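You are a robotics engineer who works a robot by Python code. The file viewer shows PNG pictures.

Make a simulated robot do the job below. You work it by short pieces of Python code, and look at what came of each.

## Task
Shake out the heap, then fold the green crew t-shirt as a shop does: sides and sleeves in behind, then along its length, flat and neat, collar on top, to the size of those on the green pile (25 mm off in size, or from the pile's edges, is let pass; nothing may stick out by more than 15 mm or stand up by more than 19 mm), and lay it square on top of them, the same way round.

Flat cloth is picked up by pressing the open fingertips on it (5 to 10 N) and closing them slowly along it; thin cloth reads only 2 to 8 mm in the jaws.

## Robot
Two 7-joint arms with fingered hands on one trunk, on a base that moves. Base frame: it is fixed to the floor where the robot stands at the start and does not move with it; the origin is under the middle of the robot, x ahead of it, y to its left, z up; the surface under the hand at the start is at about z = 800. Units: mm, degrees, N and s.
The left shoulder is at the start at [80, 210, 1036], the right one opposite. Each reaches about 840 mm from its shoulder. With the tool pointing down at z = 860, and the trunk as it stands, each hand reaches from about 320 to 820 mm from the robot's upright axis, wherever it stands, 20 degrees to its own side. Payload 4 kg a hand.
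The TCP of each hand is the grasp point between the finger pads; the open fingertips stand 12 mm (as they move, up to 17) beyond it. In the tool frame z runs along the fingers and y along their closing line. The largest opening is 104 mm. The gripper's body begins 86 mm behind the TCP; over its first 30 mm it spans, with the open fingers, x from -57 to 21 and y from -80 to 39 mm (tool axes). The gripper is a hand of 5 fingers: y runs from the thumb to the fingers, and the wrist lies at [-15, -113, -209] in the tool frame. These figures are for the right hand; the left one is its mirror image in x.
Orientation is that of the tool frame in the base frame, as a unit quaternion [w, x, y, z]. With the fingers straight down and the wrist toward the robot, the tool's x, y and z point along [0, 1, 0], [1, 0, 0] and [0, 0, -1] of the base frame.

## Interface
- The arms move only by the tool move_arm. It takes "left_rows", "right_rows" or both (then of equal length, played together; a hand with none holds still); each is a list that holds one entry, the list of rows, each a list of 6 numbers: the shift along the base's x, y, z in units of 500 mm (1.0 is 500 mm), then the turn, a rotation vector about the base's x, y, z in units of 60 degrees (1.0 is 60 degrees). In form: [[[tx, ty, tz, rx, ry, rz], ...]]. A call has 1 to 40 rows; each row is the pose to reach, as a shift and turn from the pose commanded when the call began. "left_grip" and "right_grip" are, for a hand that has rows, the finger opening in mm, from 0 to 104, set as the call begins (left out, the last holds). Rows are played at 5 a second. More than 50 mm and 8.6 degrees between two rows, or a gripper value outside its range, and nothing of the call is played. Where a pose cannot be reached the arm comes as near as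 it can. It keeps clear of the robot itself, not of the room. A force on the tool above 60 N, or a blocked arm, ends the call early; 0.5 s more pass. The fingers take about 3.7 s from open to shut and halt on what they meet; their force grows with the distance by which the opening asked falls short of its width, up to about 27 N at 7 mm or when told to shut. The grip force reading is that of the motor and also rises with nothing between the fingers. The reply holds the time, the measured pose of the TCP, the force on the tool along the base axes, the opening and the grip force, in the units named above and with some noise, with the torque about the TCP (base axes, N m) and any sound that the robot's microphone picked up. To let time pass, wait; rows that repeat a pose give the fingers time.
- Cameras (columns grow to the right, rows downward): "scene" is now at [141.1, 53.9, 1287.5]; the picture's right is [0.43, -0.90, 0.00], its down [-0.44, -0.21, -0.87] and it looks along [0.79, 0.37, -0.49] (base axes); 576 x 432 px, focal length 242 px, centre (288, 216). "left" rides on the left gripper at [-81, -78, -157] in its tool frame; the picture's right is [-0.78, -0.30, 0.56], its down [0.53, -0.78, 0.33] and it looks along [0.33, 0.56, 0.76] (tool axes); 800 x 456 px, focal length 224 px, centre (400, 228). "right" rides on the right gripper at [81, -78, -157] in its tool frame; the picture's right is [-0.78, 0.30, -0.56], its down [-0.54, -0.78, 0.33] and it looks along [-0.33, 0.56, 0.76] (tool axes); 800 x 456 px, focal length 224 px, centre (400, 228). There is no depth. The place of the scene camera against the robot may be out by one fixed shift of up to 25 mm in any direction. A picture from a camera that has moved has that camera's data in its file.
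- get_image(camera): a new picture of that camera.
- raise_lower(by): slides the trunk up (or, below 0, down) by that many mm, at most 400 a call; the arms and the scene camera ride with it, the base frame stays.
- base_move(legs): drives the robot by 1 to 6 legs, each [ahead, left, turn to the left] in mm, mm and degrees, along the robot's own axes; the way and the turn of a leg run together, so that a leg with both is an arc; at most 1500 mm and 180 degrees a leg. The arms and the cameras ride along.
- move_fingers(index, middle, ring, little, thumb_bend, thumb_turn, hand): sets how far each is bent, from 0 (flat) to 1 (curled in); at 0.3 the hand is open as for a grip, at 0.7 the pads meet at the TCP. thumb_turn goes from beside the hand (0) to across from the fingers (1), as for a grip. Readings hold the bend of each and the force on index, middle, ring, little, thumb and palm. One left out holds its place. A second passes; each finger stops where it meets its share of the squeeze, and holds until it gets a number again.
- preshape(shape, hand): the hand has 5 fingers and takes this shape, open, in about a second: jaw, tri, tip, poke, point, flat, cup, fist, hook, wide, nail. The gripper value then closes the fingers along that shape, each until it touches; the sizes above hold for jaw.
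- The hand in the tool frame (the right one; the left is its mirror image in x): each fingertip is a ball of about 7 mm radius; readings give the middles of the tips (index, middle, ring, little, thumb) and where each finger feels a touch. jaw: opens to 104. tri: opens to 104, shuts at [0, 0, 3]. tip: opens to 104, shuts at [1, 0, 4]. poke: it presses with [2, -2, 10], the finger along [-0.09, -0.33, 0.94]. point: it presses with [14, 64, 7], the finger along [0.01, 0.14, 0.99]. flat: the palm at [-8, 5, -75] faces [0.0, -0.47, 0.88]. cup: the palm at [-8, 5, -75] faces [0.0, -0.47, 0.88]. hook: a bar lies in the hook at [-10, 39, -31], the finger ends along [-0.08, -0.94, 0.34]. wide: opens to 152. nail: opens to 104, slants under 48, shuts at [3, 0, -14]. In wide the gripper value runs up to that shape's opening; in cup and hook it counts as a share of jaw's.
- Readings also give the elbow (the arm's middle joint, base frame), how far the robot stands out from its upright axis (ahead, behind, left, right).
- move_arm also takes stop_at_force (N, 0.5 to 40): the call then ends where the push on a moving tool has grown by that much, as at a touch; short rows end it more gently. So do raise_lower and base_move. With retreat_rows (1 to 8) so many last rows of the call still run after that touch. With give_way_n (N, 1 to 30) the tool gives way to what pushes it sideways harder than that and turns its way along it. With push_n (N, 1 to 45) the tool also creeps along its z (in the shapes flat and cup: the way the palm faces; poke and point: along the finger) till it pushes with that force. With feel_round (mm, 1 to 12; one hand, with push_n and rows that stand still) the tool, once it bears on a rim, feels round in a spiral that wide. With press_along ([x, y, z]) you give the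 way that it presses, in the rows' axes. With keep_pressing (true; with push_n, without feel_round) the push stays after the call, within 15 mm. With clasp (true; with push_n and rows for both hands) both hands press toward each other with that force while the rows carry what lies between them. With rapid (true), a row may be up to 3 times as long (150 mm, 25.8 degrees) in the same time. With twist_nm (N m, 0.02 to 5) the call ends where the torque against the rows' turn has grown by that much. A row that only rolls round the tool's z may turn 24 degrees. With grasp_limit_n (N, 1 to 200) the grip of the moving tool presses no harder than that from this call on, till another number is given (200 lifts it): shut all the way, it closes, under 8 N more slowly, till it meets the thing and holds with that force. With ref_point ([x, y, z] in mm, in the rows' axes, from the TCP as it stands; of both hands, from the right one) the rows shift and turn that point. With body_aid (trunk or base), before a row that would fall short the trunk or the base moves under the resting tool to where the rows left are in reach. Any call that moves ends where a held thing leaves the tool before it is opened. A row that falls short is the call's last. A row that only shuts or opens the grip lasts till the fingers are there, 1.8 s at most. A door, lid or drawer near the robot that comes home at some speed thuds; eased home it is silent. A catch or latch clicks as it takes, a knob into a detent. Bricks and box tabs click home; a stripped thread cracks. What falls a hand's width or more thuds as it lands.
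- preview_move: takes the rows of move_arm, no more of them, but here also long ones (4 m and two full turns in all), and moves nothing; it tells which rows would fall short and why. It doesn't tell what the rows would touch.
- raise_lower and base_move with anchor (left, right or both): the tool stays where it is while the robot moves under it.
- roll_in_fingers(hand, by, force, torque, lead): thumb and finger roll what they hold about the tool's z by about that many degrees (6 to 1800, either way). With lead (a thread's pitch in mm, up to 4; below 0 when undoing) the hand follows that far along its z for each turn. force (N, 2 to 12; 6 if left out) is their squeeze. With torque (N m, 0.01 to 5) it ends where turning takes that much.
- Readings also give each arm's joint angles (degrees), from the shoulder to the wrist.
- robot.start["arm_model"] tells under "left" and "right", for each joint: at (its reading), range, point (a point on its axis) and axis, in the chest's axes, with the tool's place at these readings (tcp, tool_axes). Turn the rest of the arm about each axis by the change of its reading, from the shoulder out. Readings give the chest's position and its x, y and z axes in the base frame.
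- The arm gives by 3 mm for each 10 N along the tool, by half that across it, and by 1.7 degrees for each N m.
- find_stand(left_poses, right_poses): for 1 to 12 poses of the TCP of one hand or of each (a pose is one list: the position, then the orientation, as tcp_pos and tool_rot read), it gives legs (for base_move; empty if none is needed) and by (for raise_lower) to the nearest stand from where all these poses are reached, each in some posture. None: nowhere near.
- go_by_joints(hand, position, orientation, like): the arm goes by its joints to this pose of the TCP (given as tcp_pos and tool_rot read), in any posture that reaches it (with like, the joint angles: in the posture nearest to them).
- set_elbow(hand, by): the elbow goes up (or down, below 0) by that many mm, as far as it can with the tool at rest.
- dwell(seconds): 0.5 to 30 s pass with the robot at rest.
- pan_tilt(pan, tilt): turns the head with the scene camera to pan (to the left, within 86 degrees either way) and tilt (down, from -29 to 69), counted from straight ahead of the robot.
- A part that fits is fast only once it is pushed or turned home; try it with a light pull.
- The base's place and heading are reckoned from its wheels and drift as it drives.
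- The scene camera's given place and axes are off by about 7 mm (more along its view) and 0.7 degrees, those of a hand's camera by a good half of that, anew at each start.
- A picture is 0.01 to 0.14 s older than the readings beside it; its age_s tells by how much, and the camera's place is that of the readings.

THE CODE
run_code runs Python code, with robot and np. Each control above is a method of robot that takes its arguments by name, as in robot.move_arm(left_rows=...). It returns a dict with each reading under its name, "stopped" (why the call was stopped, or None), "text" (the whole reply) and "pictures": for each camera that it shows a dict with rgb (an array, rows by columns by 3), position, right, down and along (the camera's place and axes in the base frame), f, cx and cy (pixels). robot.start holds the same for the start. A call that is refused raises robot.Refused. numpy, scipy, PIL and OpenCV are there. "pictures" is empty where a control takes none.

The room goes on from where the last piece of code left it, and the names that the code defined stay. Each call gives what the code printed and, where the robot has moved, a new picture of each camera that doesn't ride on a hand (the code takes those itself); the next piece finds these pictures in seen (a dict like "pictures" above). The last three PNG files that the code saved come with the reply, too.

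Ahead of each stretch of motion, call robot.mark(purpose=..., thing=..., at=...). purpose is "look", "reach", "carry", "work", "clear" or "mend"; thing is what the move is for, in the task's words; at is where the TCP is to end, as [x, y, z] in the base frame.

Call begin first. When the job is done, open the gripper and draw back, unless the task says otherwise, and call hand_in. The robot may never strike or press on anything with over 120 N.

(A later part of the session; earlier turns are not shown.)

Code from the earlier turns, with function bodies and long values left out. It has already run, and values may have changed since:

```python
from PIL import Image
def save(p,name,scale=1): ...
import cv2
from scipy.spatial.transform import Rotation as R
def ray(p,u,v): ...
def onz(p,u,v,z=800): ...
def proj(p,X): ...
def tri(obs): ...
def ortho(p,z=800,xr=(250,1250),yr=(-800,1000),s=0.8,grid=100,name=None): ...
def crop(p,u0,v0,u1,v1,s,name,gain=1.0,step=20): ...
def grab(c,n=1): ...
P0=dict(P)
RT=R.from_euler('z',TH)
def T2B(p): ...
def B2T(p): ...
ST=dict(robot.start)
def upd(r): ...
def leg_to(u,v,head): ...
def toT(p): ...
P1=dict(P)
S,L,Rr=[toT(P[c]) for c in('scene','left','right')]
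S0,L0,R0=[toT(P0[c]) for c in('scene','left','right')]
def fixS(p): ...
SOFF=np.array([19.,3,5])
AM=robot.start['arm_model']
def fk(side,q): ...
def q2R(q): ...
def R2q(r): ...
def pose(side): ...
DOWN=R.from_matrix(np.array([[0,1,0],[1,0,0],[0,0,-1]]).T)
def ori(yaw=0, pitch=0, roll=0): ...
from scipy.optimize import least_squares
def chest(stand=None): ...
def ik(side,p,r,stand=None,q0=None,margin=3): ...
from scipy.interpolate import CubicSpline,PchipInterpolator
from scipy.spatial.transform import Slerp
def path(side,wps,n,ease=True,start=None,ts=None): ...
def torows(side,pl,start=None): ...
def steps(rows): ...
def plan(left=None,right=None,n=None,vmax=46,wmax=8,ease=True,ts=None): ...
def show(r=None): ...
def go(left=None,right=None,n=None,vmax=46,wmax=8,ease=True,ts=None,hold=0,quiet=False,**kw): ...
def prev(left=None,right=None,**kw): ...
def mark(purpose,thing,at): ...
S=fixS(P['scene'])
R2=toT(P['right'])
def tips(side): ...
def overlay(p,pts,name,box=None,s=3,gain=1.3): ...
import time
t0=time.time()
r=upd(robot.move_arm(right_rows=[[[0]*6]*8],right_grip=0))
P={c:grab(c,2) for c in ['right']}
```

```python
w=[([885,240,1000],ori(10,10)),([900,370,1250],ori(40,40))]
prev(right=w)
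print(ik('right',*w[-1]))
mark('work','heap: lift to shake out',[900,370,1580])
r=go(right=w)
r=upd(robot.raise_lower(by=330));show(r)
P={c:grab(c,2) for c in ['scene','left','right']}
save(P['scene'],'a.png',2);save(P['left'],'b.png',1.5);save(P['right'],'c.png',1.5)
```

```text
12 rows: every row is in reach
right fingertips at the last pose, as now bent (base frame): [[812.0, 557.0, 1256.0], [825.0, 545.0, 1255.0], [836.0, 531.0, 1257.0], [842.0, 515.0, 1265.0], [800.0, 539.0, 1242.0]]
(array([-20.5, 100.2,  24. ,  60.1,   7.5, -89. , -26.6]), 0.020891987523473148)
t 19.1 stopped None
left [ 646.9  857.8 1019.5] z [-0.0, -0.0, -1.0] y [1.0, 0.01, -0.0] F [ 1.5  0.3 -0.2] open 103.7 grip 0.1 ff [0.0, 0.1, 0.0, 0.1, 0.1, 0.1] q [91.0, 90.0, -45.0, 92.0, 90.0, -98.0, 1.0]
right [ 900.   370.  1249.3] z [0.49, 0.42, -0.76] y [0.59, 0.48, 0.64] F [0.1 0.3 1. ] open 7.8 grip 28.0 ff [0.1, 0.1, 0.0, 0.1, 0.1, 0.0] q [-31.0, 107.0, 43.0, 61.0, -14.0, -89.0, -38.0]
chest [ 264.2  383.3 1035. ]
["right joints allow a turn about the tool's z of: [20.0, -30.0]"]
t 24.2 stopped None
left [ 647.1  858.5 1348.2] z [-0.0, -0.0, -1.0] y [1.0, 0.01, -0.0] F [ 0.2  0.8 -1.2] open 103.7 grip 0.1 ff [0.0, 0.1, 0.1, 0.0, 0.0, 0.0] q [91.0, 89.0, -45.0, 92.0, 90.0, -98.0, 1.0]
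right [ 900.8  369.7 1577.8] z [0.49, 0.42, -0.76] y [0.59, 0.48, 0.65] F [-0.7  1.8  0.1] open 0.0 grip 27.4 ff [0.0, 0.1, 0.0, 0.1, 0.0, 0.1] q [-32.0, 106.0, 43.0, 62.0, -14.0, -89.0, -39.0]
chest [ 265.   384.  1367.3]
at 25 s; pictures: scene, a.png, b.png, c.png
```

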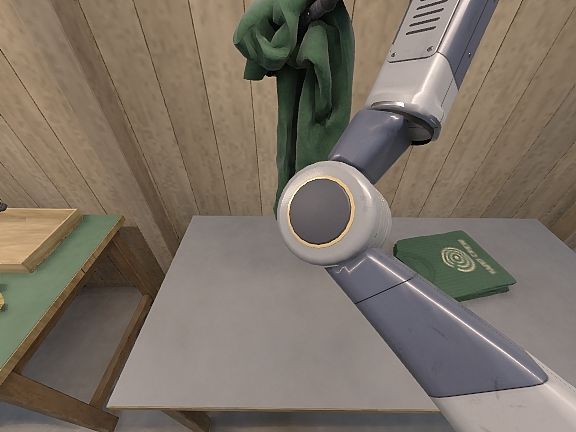

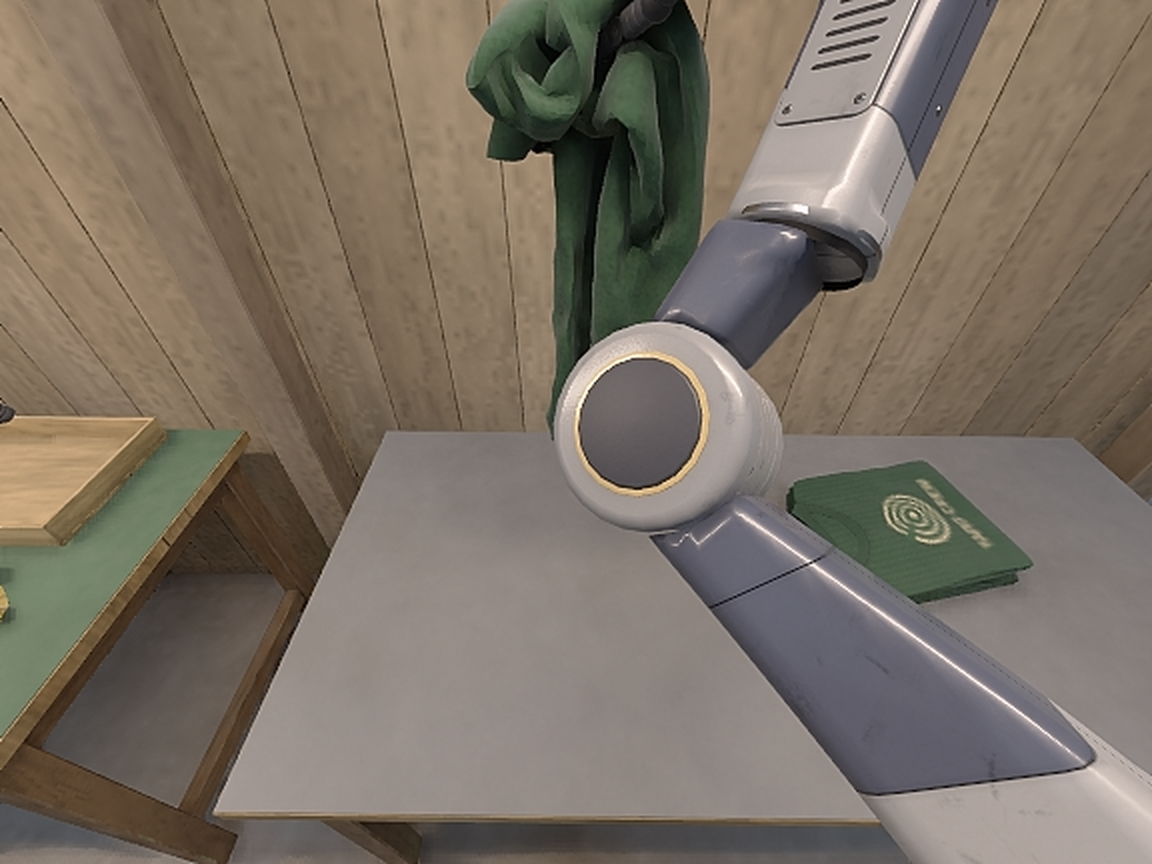

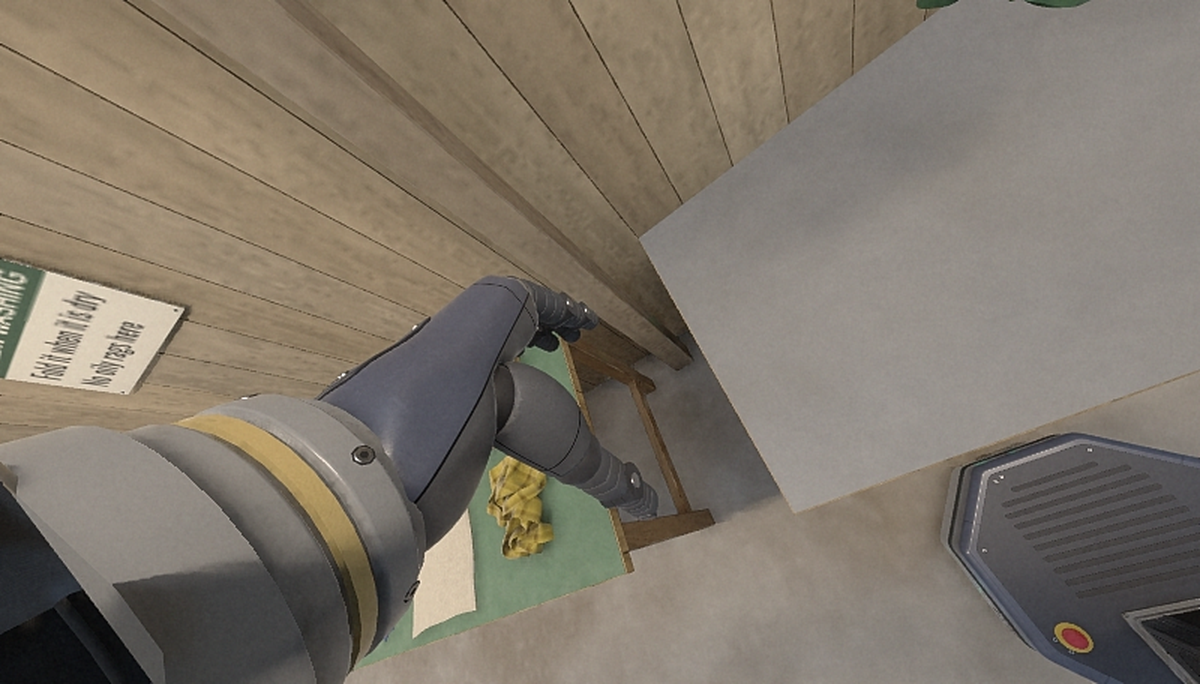

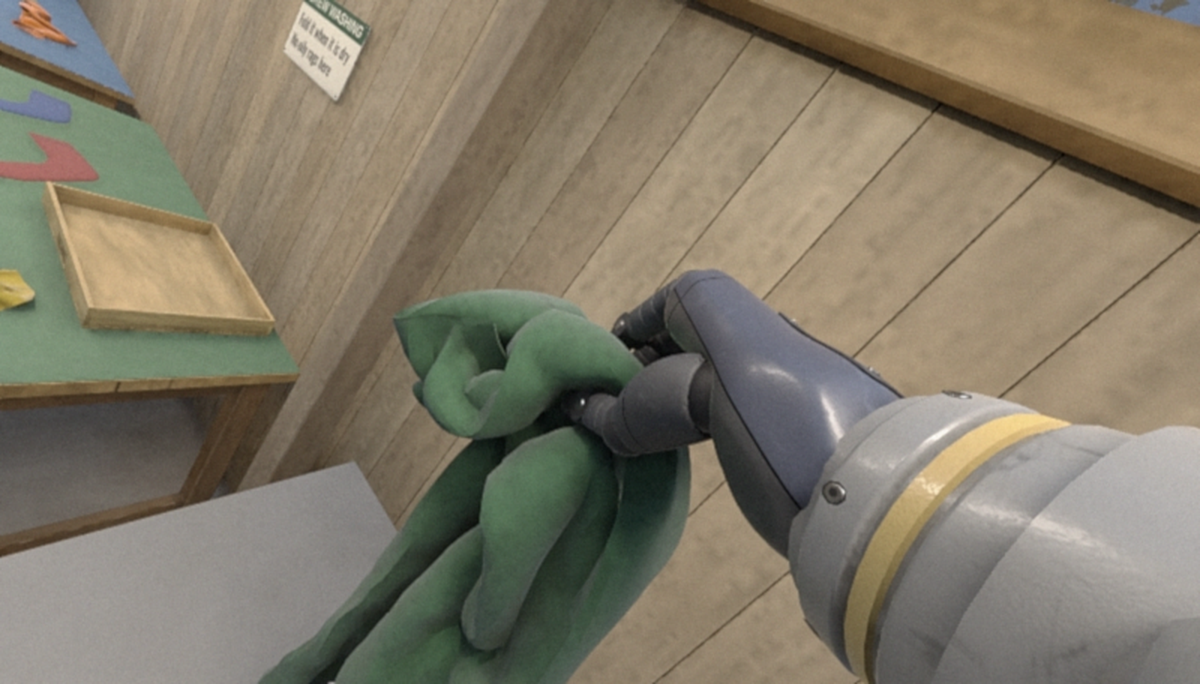

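```python
def elbow_of(side,q,stand=None):
    c,Rc=chest(stand);return c+Rc@fk(side,q)[2][3]
def iks(side,p,r,stand=None,n=14,seed=0):
    rg=np.array(AM[side]['range']);rs=np.random.RandomState(seed);out=[]
    for i in range(n):
        q,e=ik(side,p,r,stand,q0=rs.uniform(rg[:,0]*.8,rg[:,1]*.8))
        if e<2: out.append((q,elbow_of(side,q,stand)))
    return out
print(B2T(ST['right_elbow']))
for q,e in sorted(iks('right',*pose('right'),n=30),key=lambda a:a[1][1]): print(np.round(q),e)
L=toT(P['left']);S=fixS(P['scene'])
for uv in [(618,5),(715,5)]:
    o,d=ray(L,*uv);print([o+d*(v-o[1])/d[1] for v in (420,370,320)])
o,d=ray(L,748,411);print('column foot',onz(L,748,411,330),onz(L,748,411,280))
```

```text
[ 584.4  339.3 1438. ]
[ 16. 103. -35.  61.  67. -67.   3.] [ 628.    84.2 1418. ]
[ 10. 100. -25.  61.  57. -72.  -0.] [ 638.6  115.6 1399.2]
[  8.  99. -21.  61.  54. -75.  -2.] [ 641.5  129.2 1393.4]
[  7.  98. -20.  61.  52. -75.  -2.] [ 642.2  133.1 1391.9]
[  0.  97.  -9.  61.  42. -80.  -7.] [ 645.5  172.6 1381.7]
[ -1.  96.  -8.  61.  40. -81.  -8.] [ 645.5  177.2 1381. ]
[ -1.  96.  -8.  61.  40. -81.  -8.] [ 645.5  177.6 1380.9]
[ -3.  96.  -5.  61.  37. -82.  -9.] [ 645.2  189.  1379.7]
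[ -5.  96.  -2.  61.  34. -83. -11.] [ 644.3  200.6 1379.1]
[  -5.   96.   -1.   61. -146.   83.  169.] [ 644.3  201.5 1379.1]
[ -5.  96.  -1.  61.  33. -83. -11.] [ 644.1  202.9 1379.1]
[-13.  97.  12.  61.  20. -87. -19.] [ 635.1  250.7 1384. ]
[-14.  97.  12.  61.  20. -87. -19.] [ 635.   251.1 1384.1]
[-14.  97.  14.  61.  19. -87. -19.] [ 633.9  254.7 1384.9]
[-20.  99.  23.  61.   9. -89. -25.] [ 622.5  285.4 1395.6]
[-25. 101.  31.  61.  -0. -89. -30.] [ 609.4  309.9 1409.4]
[-26. 102.  33.  61.  -2. -89. -32.] [ 605.5  315.9 1413.8]
[-27. 103.  35.  61.  -4. -89. -33.] [ 602.5  320.1 1417.1]
[-27. 103.  35.  61.  -5. -89. -33.] [ 601.4  321.6 1418.3]
[-35. 110.  51.  61. 158.  87. 136.] [ 567.7  353.2 1458.5]
[-37. 112.  54.  61. 154.  86. 134.] [ 560.5  357.2 1467.5]
[-40. 117.  63.  61. -35. -83. -51.] [ 539.1  363.8 1495. ]
[-40. 117.  64.  61. 144.  82. 129.] [ 536.9  364.1 1497.9]
[array([ 968.1,  420. , 1138.2]), array([1023.8,  370. , 1086.7]), array([1079.5,  320. , 1035.3])]
[array([ 828.5,  420. , 1168.4]), array([ 864.7,  370. , 1121.2]), array([ 900.8,  320. , 1074. ])]
column foot [236.9 498.6 330. ] [222.7 486.8 280. ]
at 25 s; pictures: none, as the robot has not moved
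```

```python
def ozy(z,y):
    z=np.array(z,float);z/=np.linalg.norm(z);y=np.array(y,float);y-=z*(y@z);y/=np.linalg.norm(y)
    return R.from_matrix(np.array([np.cross(y,z),y,z]).T)
def shake_ori(side,yaw,down=0):
    a=np.radians(yaw);d=np.radians(down);s=1 if side=='left' else -1
    return ozy([np.cos(a)*np.cos(d),np.sin(a)*np.cos(d),-np.sin(d)],[-s*np.sin(a),s*np.cos(a),0])
w=[([790,620,1130],shake_ori('left',-55,15))]
prev(left=w)
print(ik('left',*w[-1]))
mark('look','heap: lower end of the hanging shirt',[900,370,1578])
r=upd(robot.set_elbow(hand='right',by=-60));show(r)
mark('reach','lowest corner of the t-shirt',[790,620,1130])
r=go(left=w,left_grip=80)
P={c:grab(c,2) for c in ['scene','left','right']}
crop(P['scene'],180,0,420,300,4,'a.png',1.6);crop(P['left'],0,0,800,456,2,'b.png',1.6,50)
```

```text
12 rows: every row is in reach
left fingertips at the last pose, as now bent (base frame): [[693.0, 802.0, 1137.0], [691.0, 805.0, 1120.0], [686.0, 812.0, 1105.0], [667.0, 825.0, 1096.0], [610.0, 719.0, 1132.0]]
(array([ 81.9,   3.2, -55.8, 104.3,  62.1, -51. ,  23.2]), 0.0008751762681705023)
t 26.3 stopped None
left [ 647.3  858.2 1349.6] z [-0.0, -0.0, -1.0] y [1.0, 0.01, -0.0] F [ 1.8  0.9 -0.5] open 103.7 grip 0.0 ff [0.1, 0.1, 0.0, 0.0, 0.0, 0.0] q [90.0, 89.0, -45.0, 92.0, 90.0, -98.0, 1.0]
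right [ 900.5  369.6 1578.7] z [0.49, 0.41, -0.77] y [0.59, 0.49, 0.64] F [-0.6  2.   1. ] open 0.0 grip 27.3 ff [0.0, 0.0, 0.0, 0.0, 0.1, 0.0] q [-10.0, 97.0, 8.0, 61.0, 25.0, -87.0, -16.0]
chest [ 265.4  383.3 1365. ]
t 29.5 stopped None
left [ 790.5  619.3 1129.9] z [0.56, -0.79, -0.26] y [0.82, 0.58, 0.0] F [ 1.8  2.5 -1.2] open 79.2 grip 0.0 ff [0.0, 0.0, 0.0, 0.0, 0.1, 0.1] q [89.0, 3.0, -64.0, 105.0, 61.0, -51.0, 24.0]
right [ 900.5  369.1 1579. ] z [0.49, 0.41, -0.77] y [0.59, 0.49, 0.64] F [-2.2  2.7  0.8] open 0.0 grip 27.3 ff [0.0, 0.0, 0.1, 0.1, 0.0, 0.0] q [-11.0, 97.0, 8.0, 61.0, 25.0, -87.0, -16.0]
chest [ 265.4  382.6 1365.9]
["left joints allow a turn about the tool's z of: [180.0, -150.0]"]
at 30 s; pictures: scene, a.png, b.png
```

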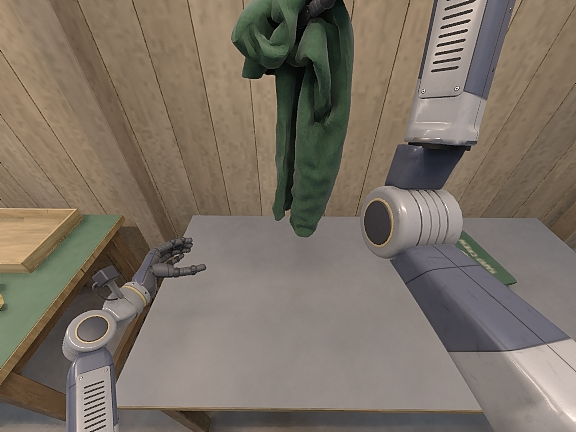

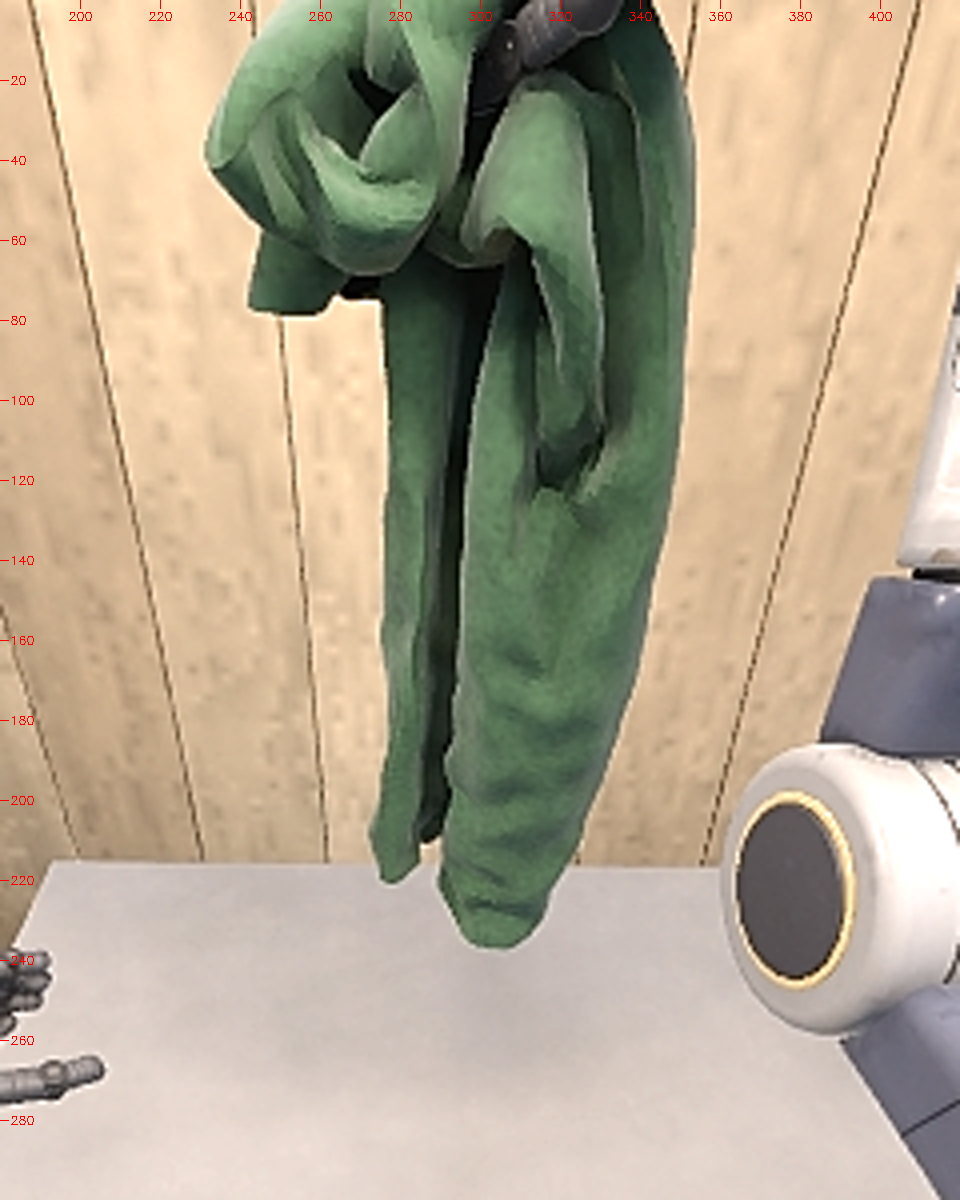

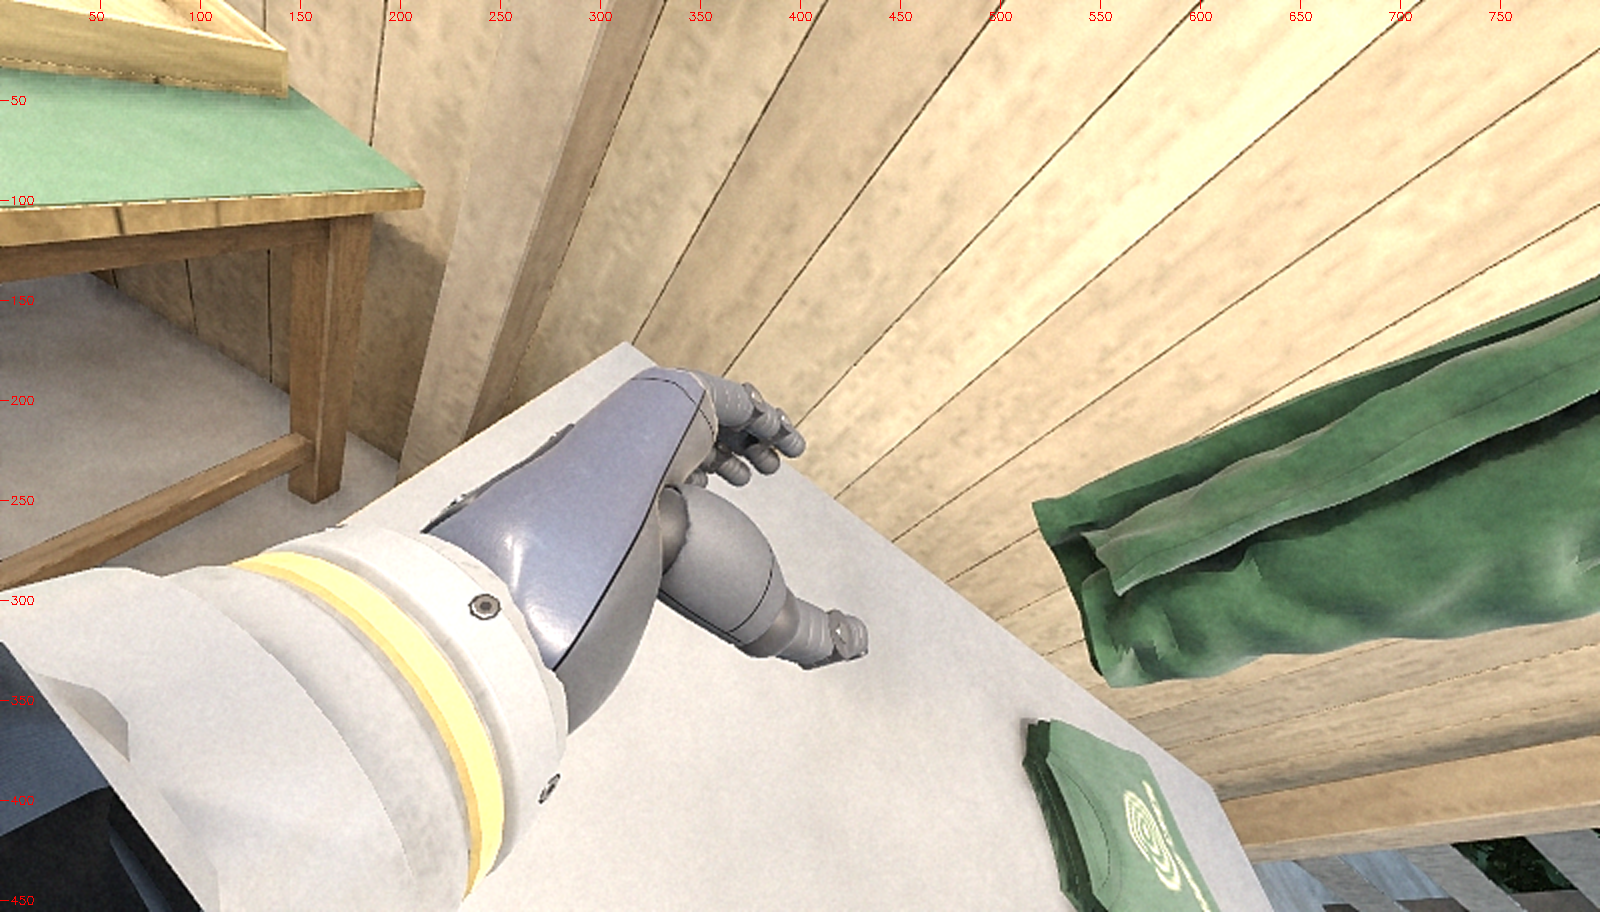

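```python
P={c:grab(c,4) for c in ['scene','left','right']}
S=fixS(P['scene']);L=toT(P['left']);P3=dict(P)
crop(L,500,120,800,360,5,'a.png',1.8)
overlay(S,tips('left'),'b.png',(140,170,350,300),6,1.4)
print(proj(S,tips('left')))
print(tri([(S,277.5,220.5),(L,561,297)]),tri([(S,272.5,208),(L,542,267)]),tri([(S,288,211),(L,516,252)]),tri([(S,305,237),(L,556,343)]))
```

```text
[[189.5 241.7]
 [189.6 246.5]
 [187.9 251.4]
 [182.2 257.1]
 [202.6 269.1]]
(array([ 870.9,  419.7, 1174.2]), [0.2861473910430843, 0.2861473910433105]) (array([ 915. ,  434.3, 1175.8]), [2.2584627063590186, 2.2584627063590306]) (array([ 986.4,  403.2, 1127.8]), [18.412933740316532, 18.41293374031663]) (array([ 867.1,  347.7, 1119.3]), [0.5835135074777023, 0.5835135074776526])
at 30 s; pictures: a.png, b.png
```

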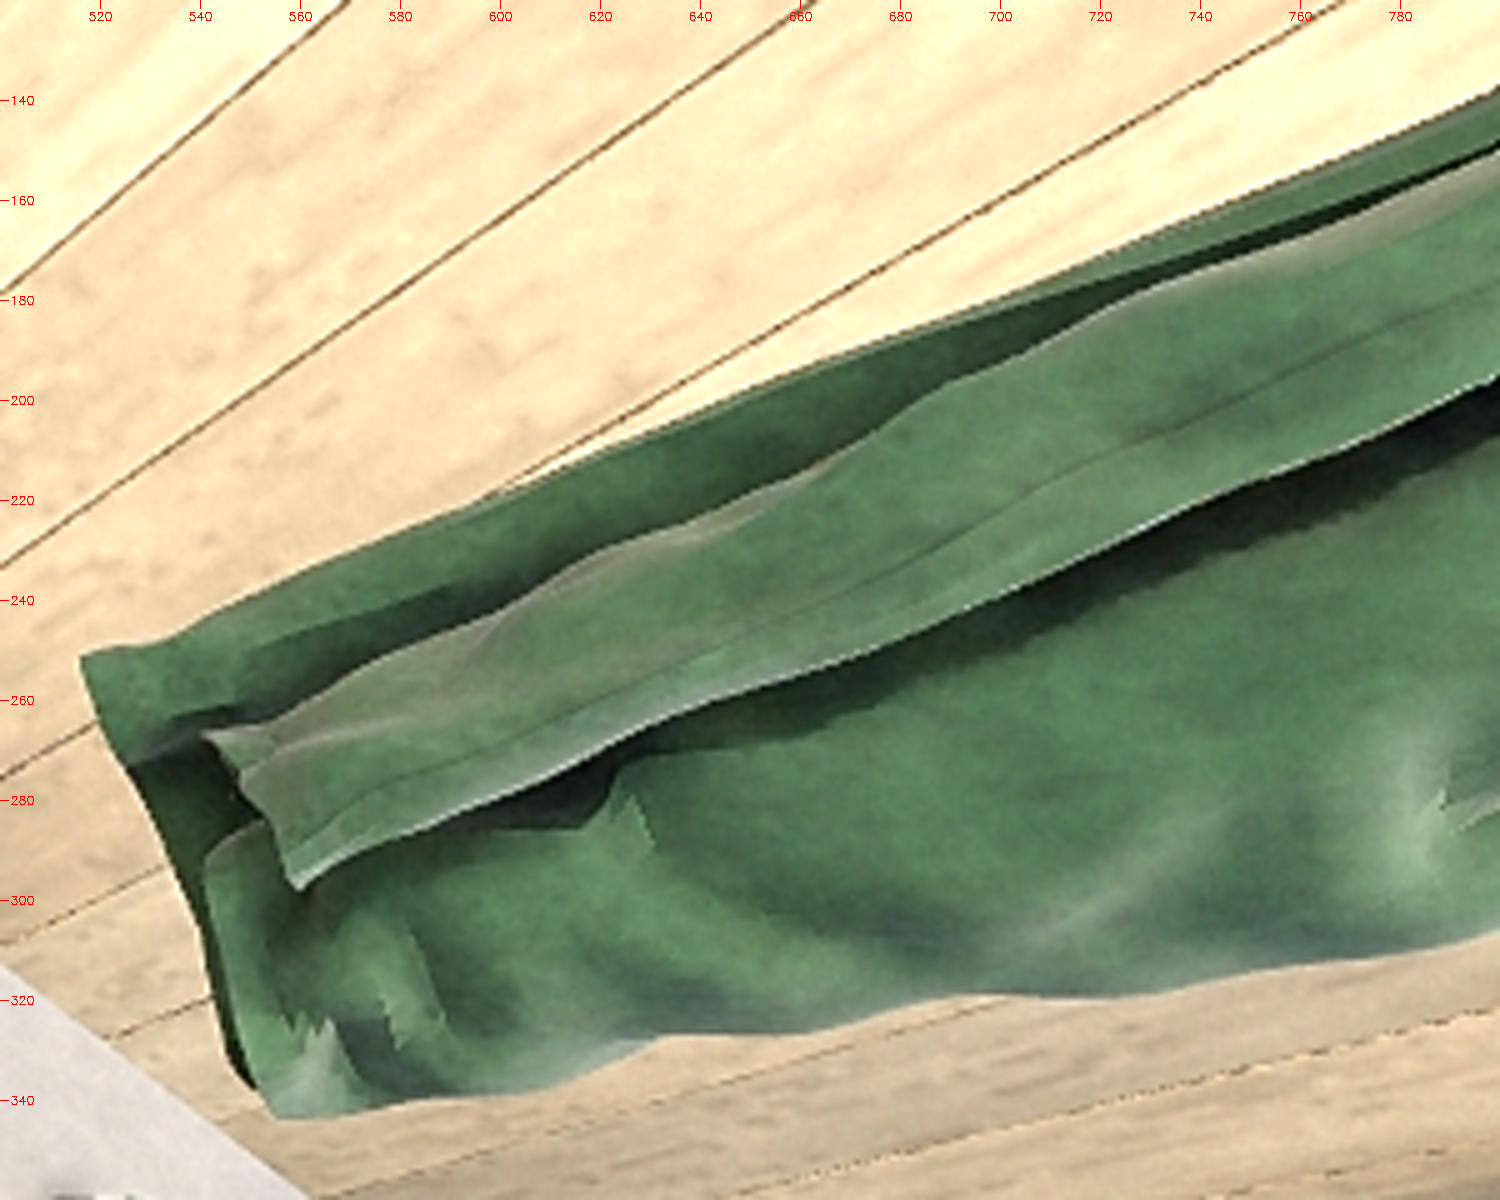

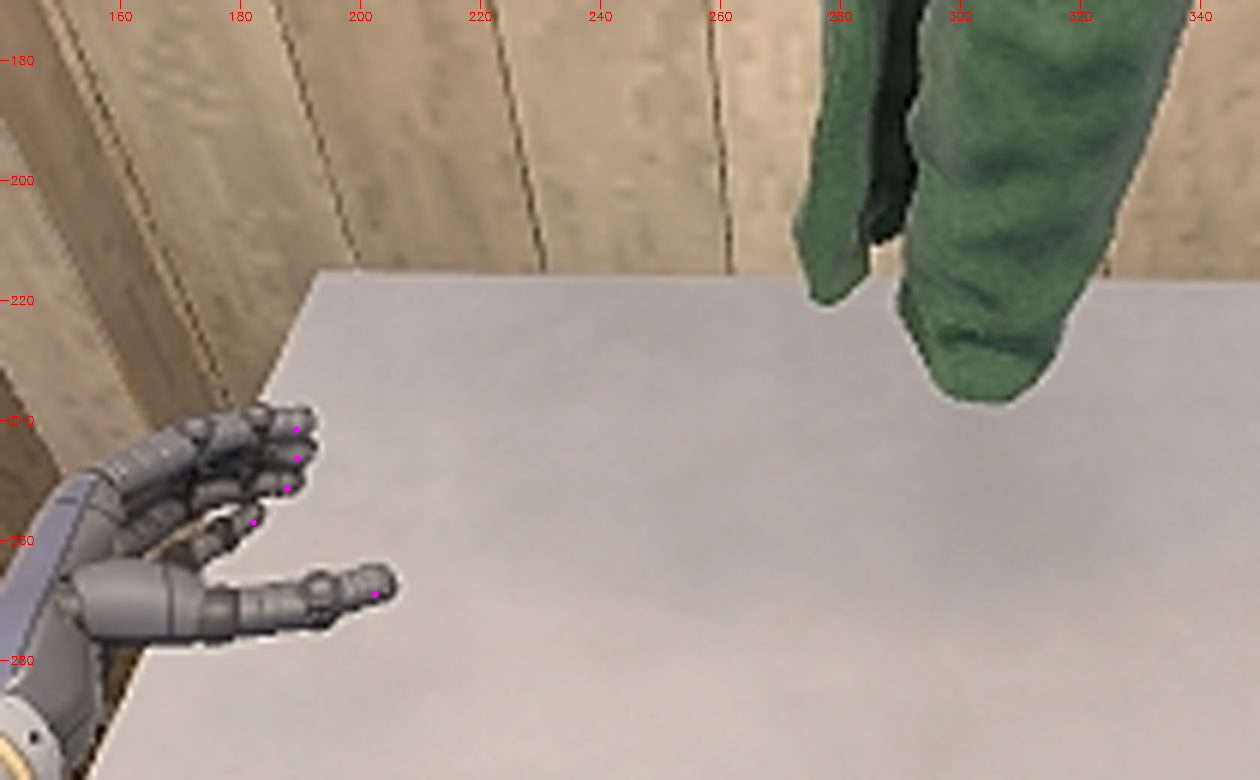

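```python
o=shake_ori('left',-10,10)
w=[([795,500,1180],shake_ori('left',-25,12)),([830,437,1205],o)]
prev(left=w+[([890,428,1200],o)])
mark('reach','hem corner of the t-shirt',[890,428,1200])
r=go(left=w,left_grip=44)
P={c:grab(c,2) for c in ['scene','left']}
S=fixS(P['scene']);L4=toT(P['left'])
overlay(L4,list(tips('left'))+[[871,420,1174],[915,434,1176],[890,428,1200]],'a.png',(250,60,700,400),3,1.7)
crop(S,180,120,400,300,5,'b.png',1.4)
```

```text
9 rows: every row is in reach
left fingertips at the last pose, as now bent (base frame): [[789.0, 643.0, 1206.0], [786.0, 643.0, 1189.0], [779.0, 644.0, 1174.0], [762.0, 644.0, 1161.0], [789.0, 548.0, 1200.0]]
t 32.2 stopped None
left [ 828.9  435.4 1205.6] z [0.97, -0.18, -0.17] y [0.18, 0.98, 0.0] F [-0.3  1.1 -0.9] open 44.4 grip 0.1 ff [0.0, 0.1, 0.0, 0.0, 0.0, 0.0] q [85.0, -63.0, -85.0, 95.0, 42.0, 24.0, -18.0]
right [ 900.7  367.  1578.9] z [0.49, 0.42, -0.76] y [0.59, 0.48, 0.65] F [-0.2  2.1  0.2] open 0.0 grip 27.0 ff [0.0, 0.0, 0.0, 0.1, 0.1, 0.1] q [-11.0, 97.0, 8.0, 62.0, 25.0, -87.0, -16.0]
chest [ 265.6  380.8 1366.1]
["left joints allow a turn about the tool's z of: [100.0, -90.0]"]
at 33 s; pictures: scene, a.png, b.png
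```

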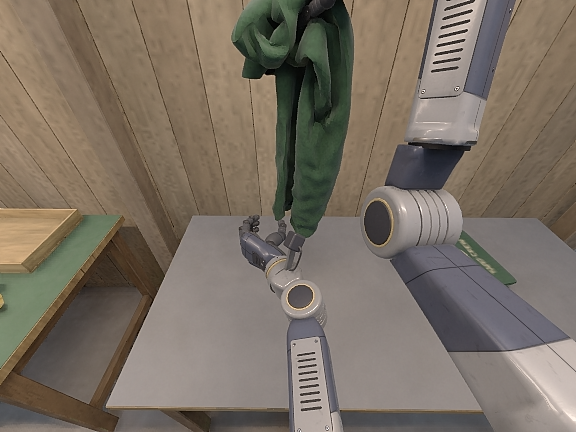

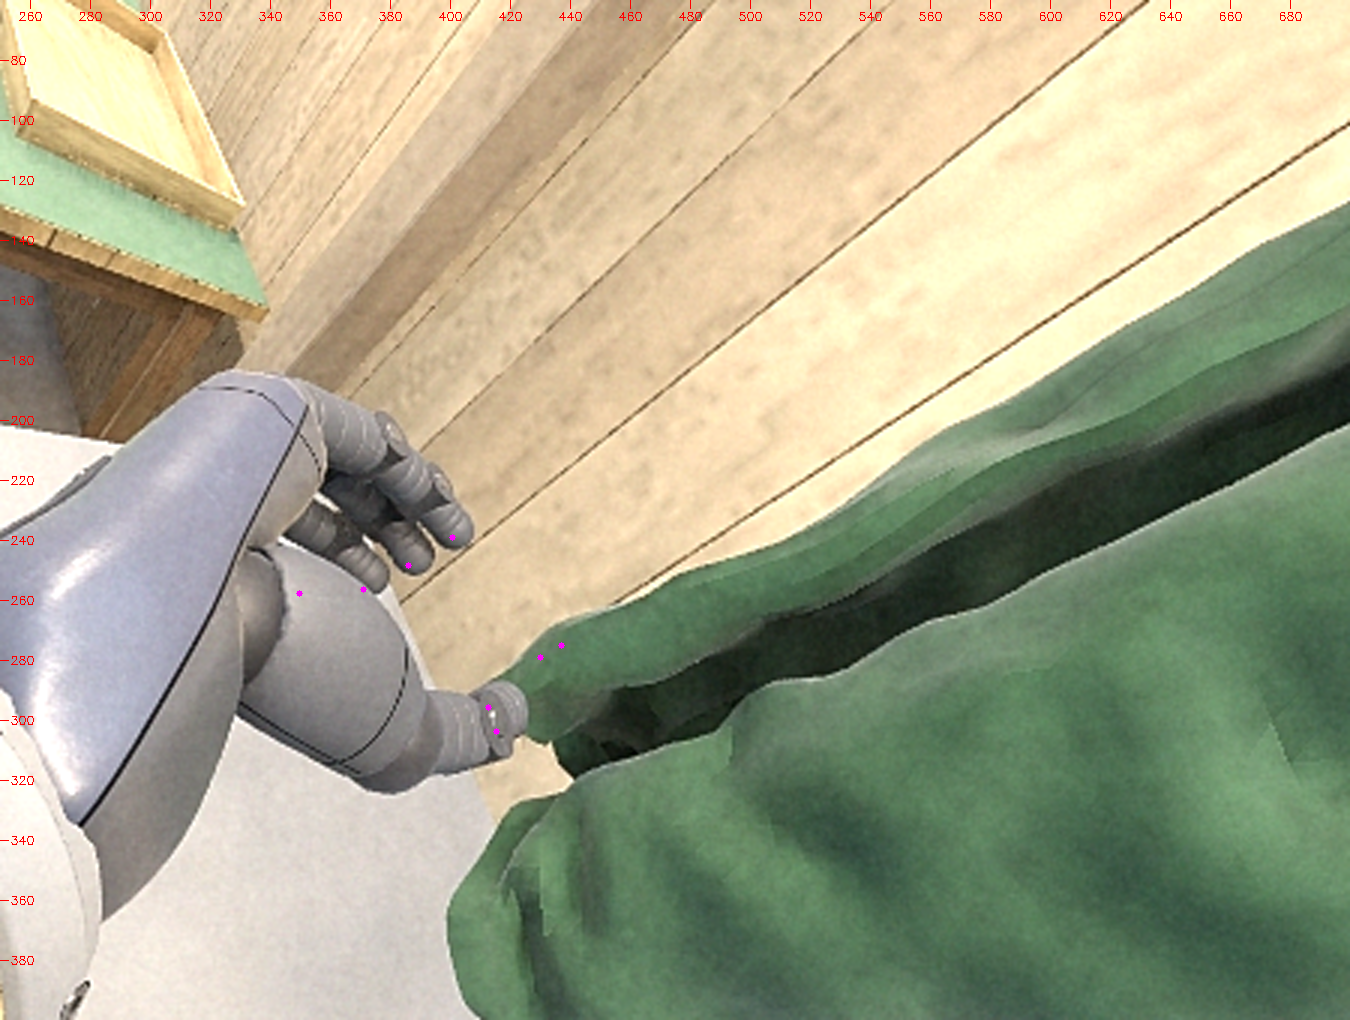

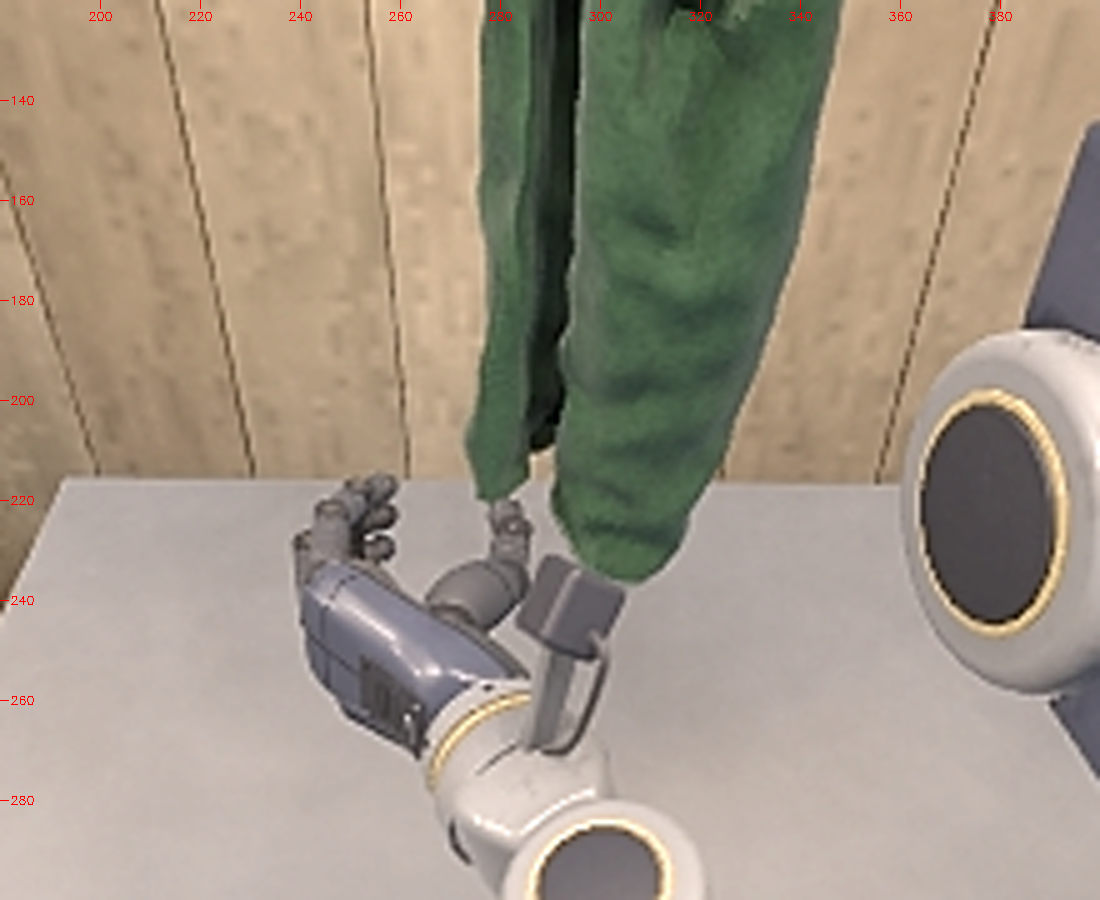

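```python
mark('reach','hem corner of the t-shirt',[890,423,1201])
r=go(left=[([855,423,1203],None),([890,423,1201],None)],n=4,quiet=True)
r=upd(robot.move_arm(left_rows=[[[0]*6]*5],left_grip=0));show(r)
P={c:grab(c,2) for c in ['scene','left']}
S=fixS(P['scene']);L4=toT(P['left'])
overlay(L4,list(tips('left')),'a.png',(250,60,700,400),3,1.7)
crop(S,180,120,400,300,5,'b.png',1.4)
# ledge on the wall
R3=toT(P3['right'])
for uv in [(465,2),(799,135)]:
    o_,d=ray(R3,*uv);print([o_+d*(u-o_[0])/d[0] for u in (1200,1260,1320)])
```

```text
t 38.1 stopped None
left [ 889.2  423.8 1201.1] z [0.97, -0.17, -0.18] y [0.17, 0.99, 0.0] F [-0.5  0.9 -1. ] open 0.0 grip 26.8 ff [0.1, 0.0, 0.0, 0.1, 0.1, 0.0] q [98.0, -60.0, -95.0, 82.0, 48.0, 29.0, -21.0]
right [ 900.7  367.  1578.8] z [0.49, 0.42, -0.76] y [0.59, 0.48, 0.65] F [-0.9  0.8  0.7] open 0.0 grip 27.0 ff [0.1, 0.0, 0.0, 0.0, 0.0, 0.1] q [-11.0, 97.0, 8.0, 62.0, 25.0, -87.0, -16.0]
chest [ 265.7  380.8 1366. ]
["left joints allow a turn about the tool's z of: [60.0, -50.0]"]
[array([1200. ,  708.7, 1996.2]), array([1260. ,  756.8, 2040. ]), array([1320. ,  804.9, 2083.7])]
[array([1200. ,  145. , 1998.8]), array([1260. ,  121.8, 2042.9]), array([1320. ,   98.7, 2087. ])]
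at 38 s; pictures: scene, a.png, b.png
```

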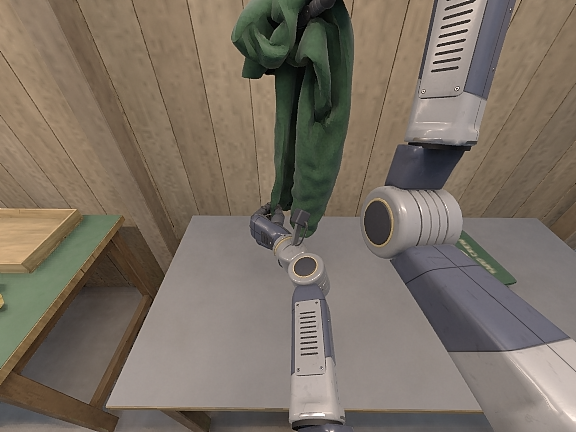

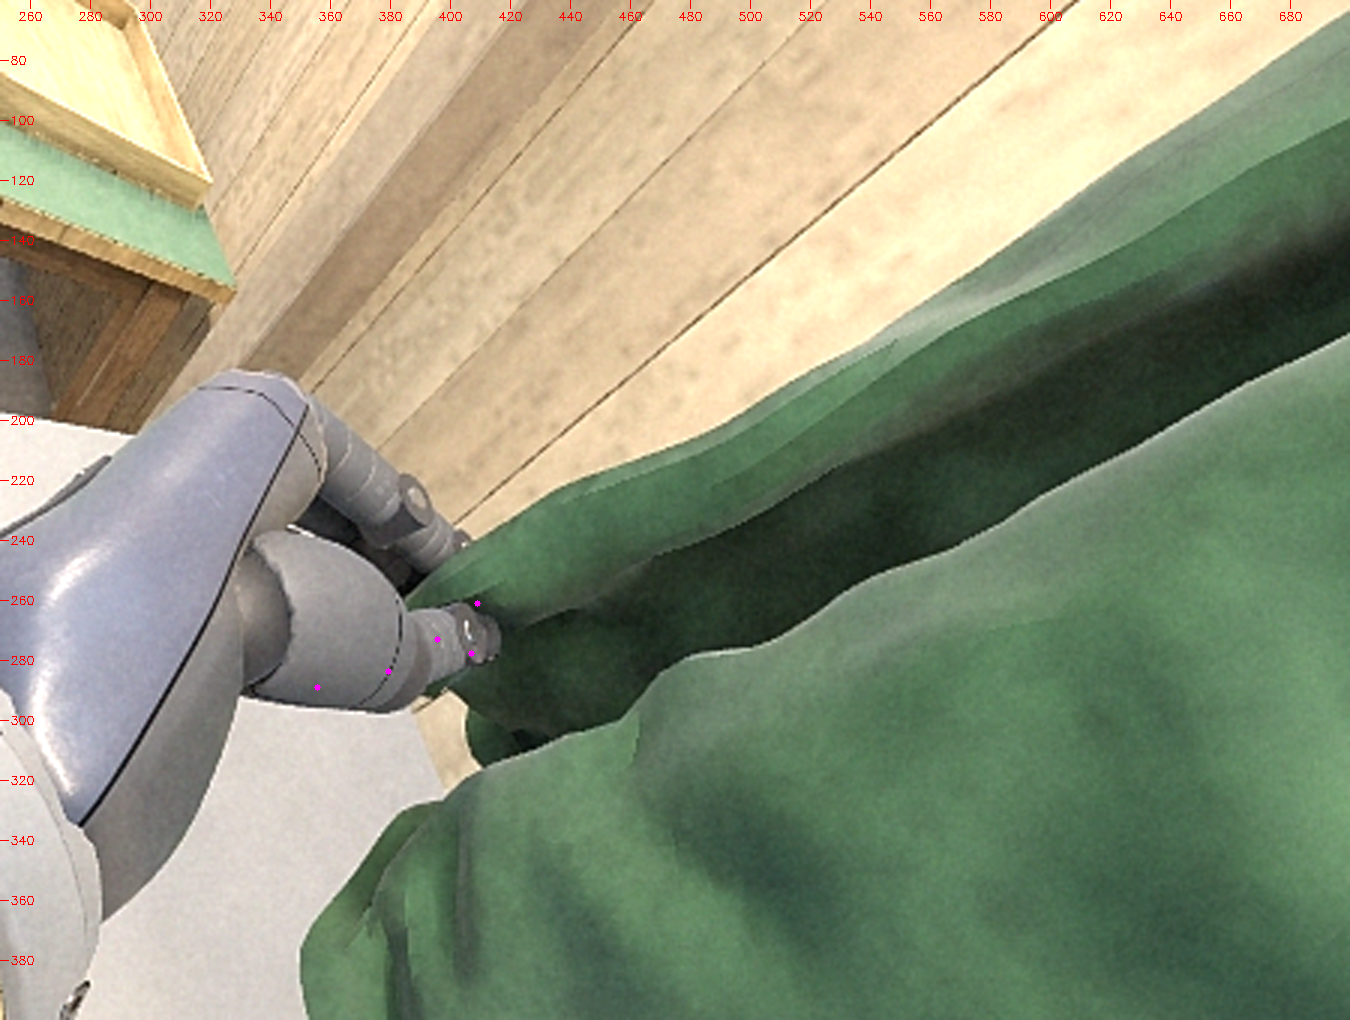

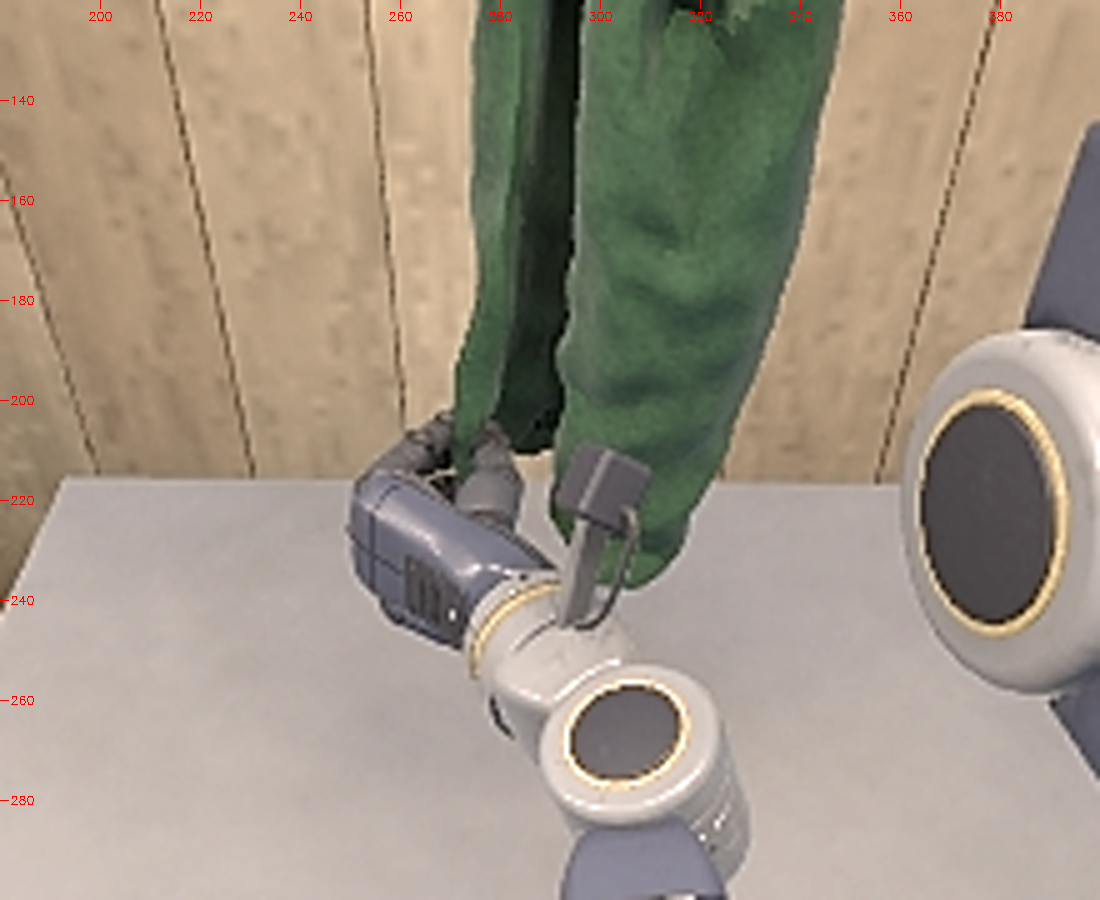

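```python
wl=[([880,560,1380],ozy([0.8,-0.35,-0.5],[0.5,0.85,0.2])),([890,580,1620],ori(-25,50))]
wr=[([900,330,1540],None),([890,280,1480],ori(30,35))]
prev(left=wl,right=wr)
mark('work','heap: hang the t-shirt from its hem corner',[890,580,1620])
r=go(left=wl,right=wr)
P={c:grab(c,2) for c in ['scene','left']}
crop(P['scene'],100,0,450,300,4,'a.png',1.5);crop(P['left'],0,0,800,456,1.5,'b.png',1.4,50)
```

```text
19 rows: left hand would fall short: row 4, 5, 6, 7, 8, 9, 10, 11, 12, 13, 14, 15, 16, 17, 18, 19 (row 4: joint 1, 2 at its end (1 is at the shoulder); short by 12.0 mm and 1.0 degrees; another posture of the arm reaches the last pose; with body_aid the robot looks for a place from which the rows are in reach)
left fingertips at the last pose, as now bent (base frame): [[762.0, 738.0, 1621.0], [764.0, 754.0, 1618.0], [763.0, 772.0, 1619.0], [758.0, 790.0, 1628.0], [755.0, 746.0, 1612.0]]
right fingertips at the last pose, as now bent (base frame): [[822.0, 468.0, 1483.0], [830.0, 450.0, 1481.0], [835.0, 436.0, 1485.0], [840.0, 419.0, 1493.0], [806.0, 457.0, 1473.0]]
t 40.3 stopped None
left [ 881.4  510.4 1296.2] z [0.9, -0.28, -0.33] y [0.33, 0.94, 0.12] F [ 0.5  2.3 -1.9] open 0.0 grip 26.4 ff [0.0, 0.0, 0.1, 0.1, 0.0, 0.0] q [106.0, -66.0, -103.0, 105.0, 122.0, 29.0, -118.0]
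right [ 899.9  353.9 1562.3] z [0.49, 0.42, -0.76] y [0.59, 0.48, 0.64] F [-0.7  0.9  1.1] open 0.0 grip 27.3 ff [0.1, 0.0, 0.0, 0.1, 0.1, 0.0] q [-10.0, 94.0, 9.0, 66.0, 26.0, -88.0, -17.0]
chest [ 265.8  381.1 1367. ]
['left hand out of reach, approached as far as the arm can: row 4 (row 4: joint 1, 2 at its end (1 is at the shoulder); short by 12.0 mm and 1.0 degrees)', "left joints allow a turn about the tool's z of: [10.0, 0.0]", "right joints allow a turn about the tool's z of: [90.0, -50.0]"]
at 41 s; pictures: scene, a.png, b.png
```

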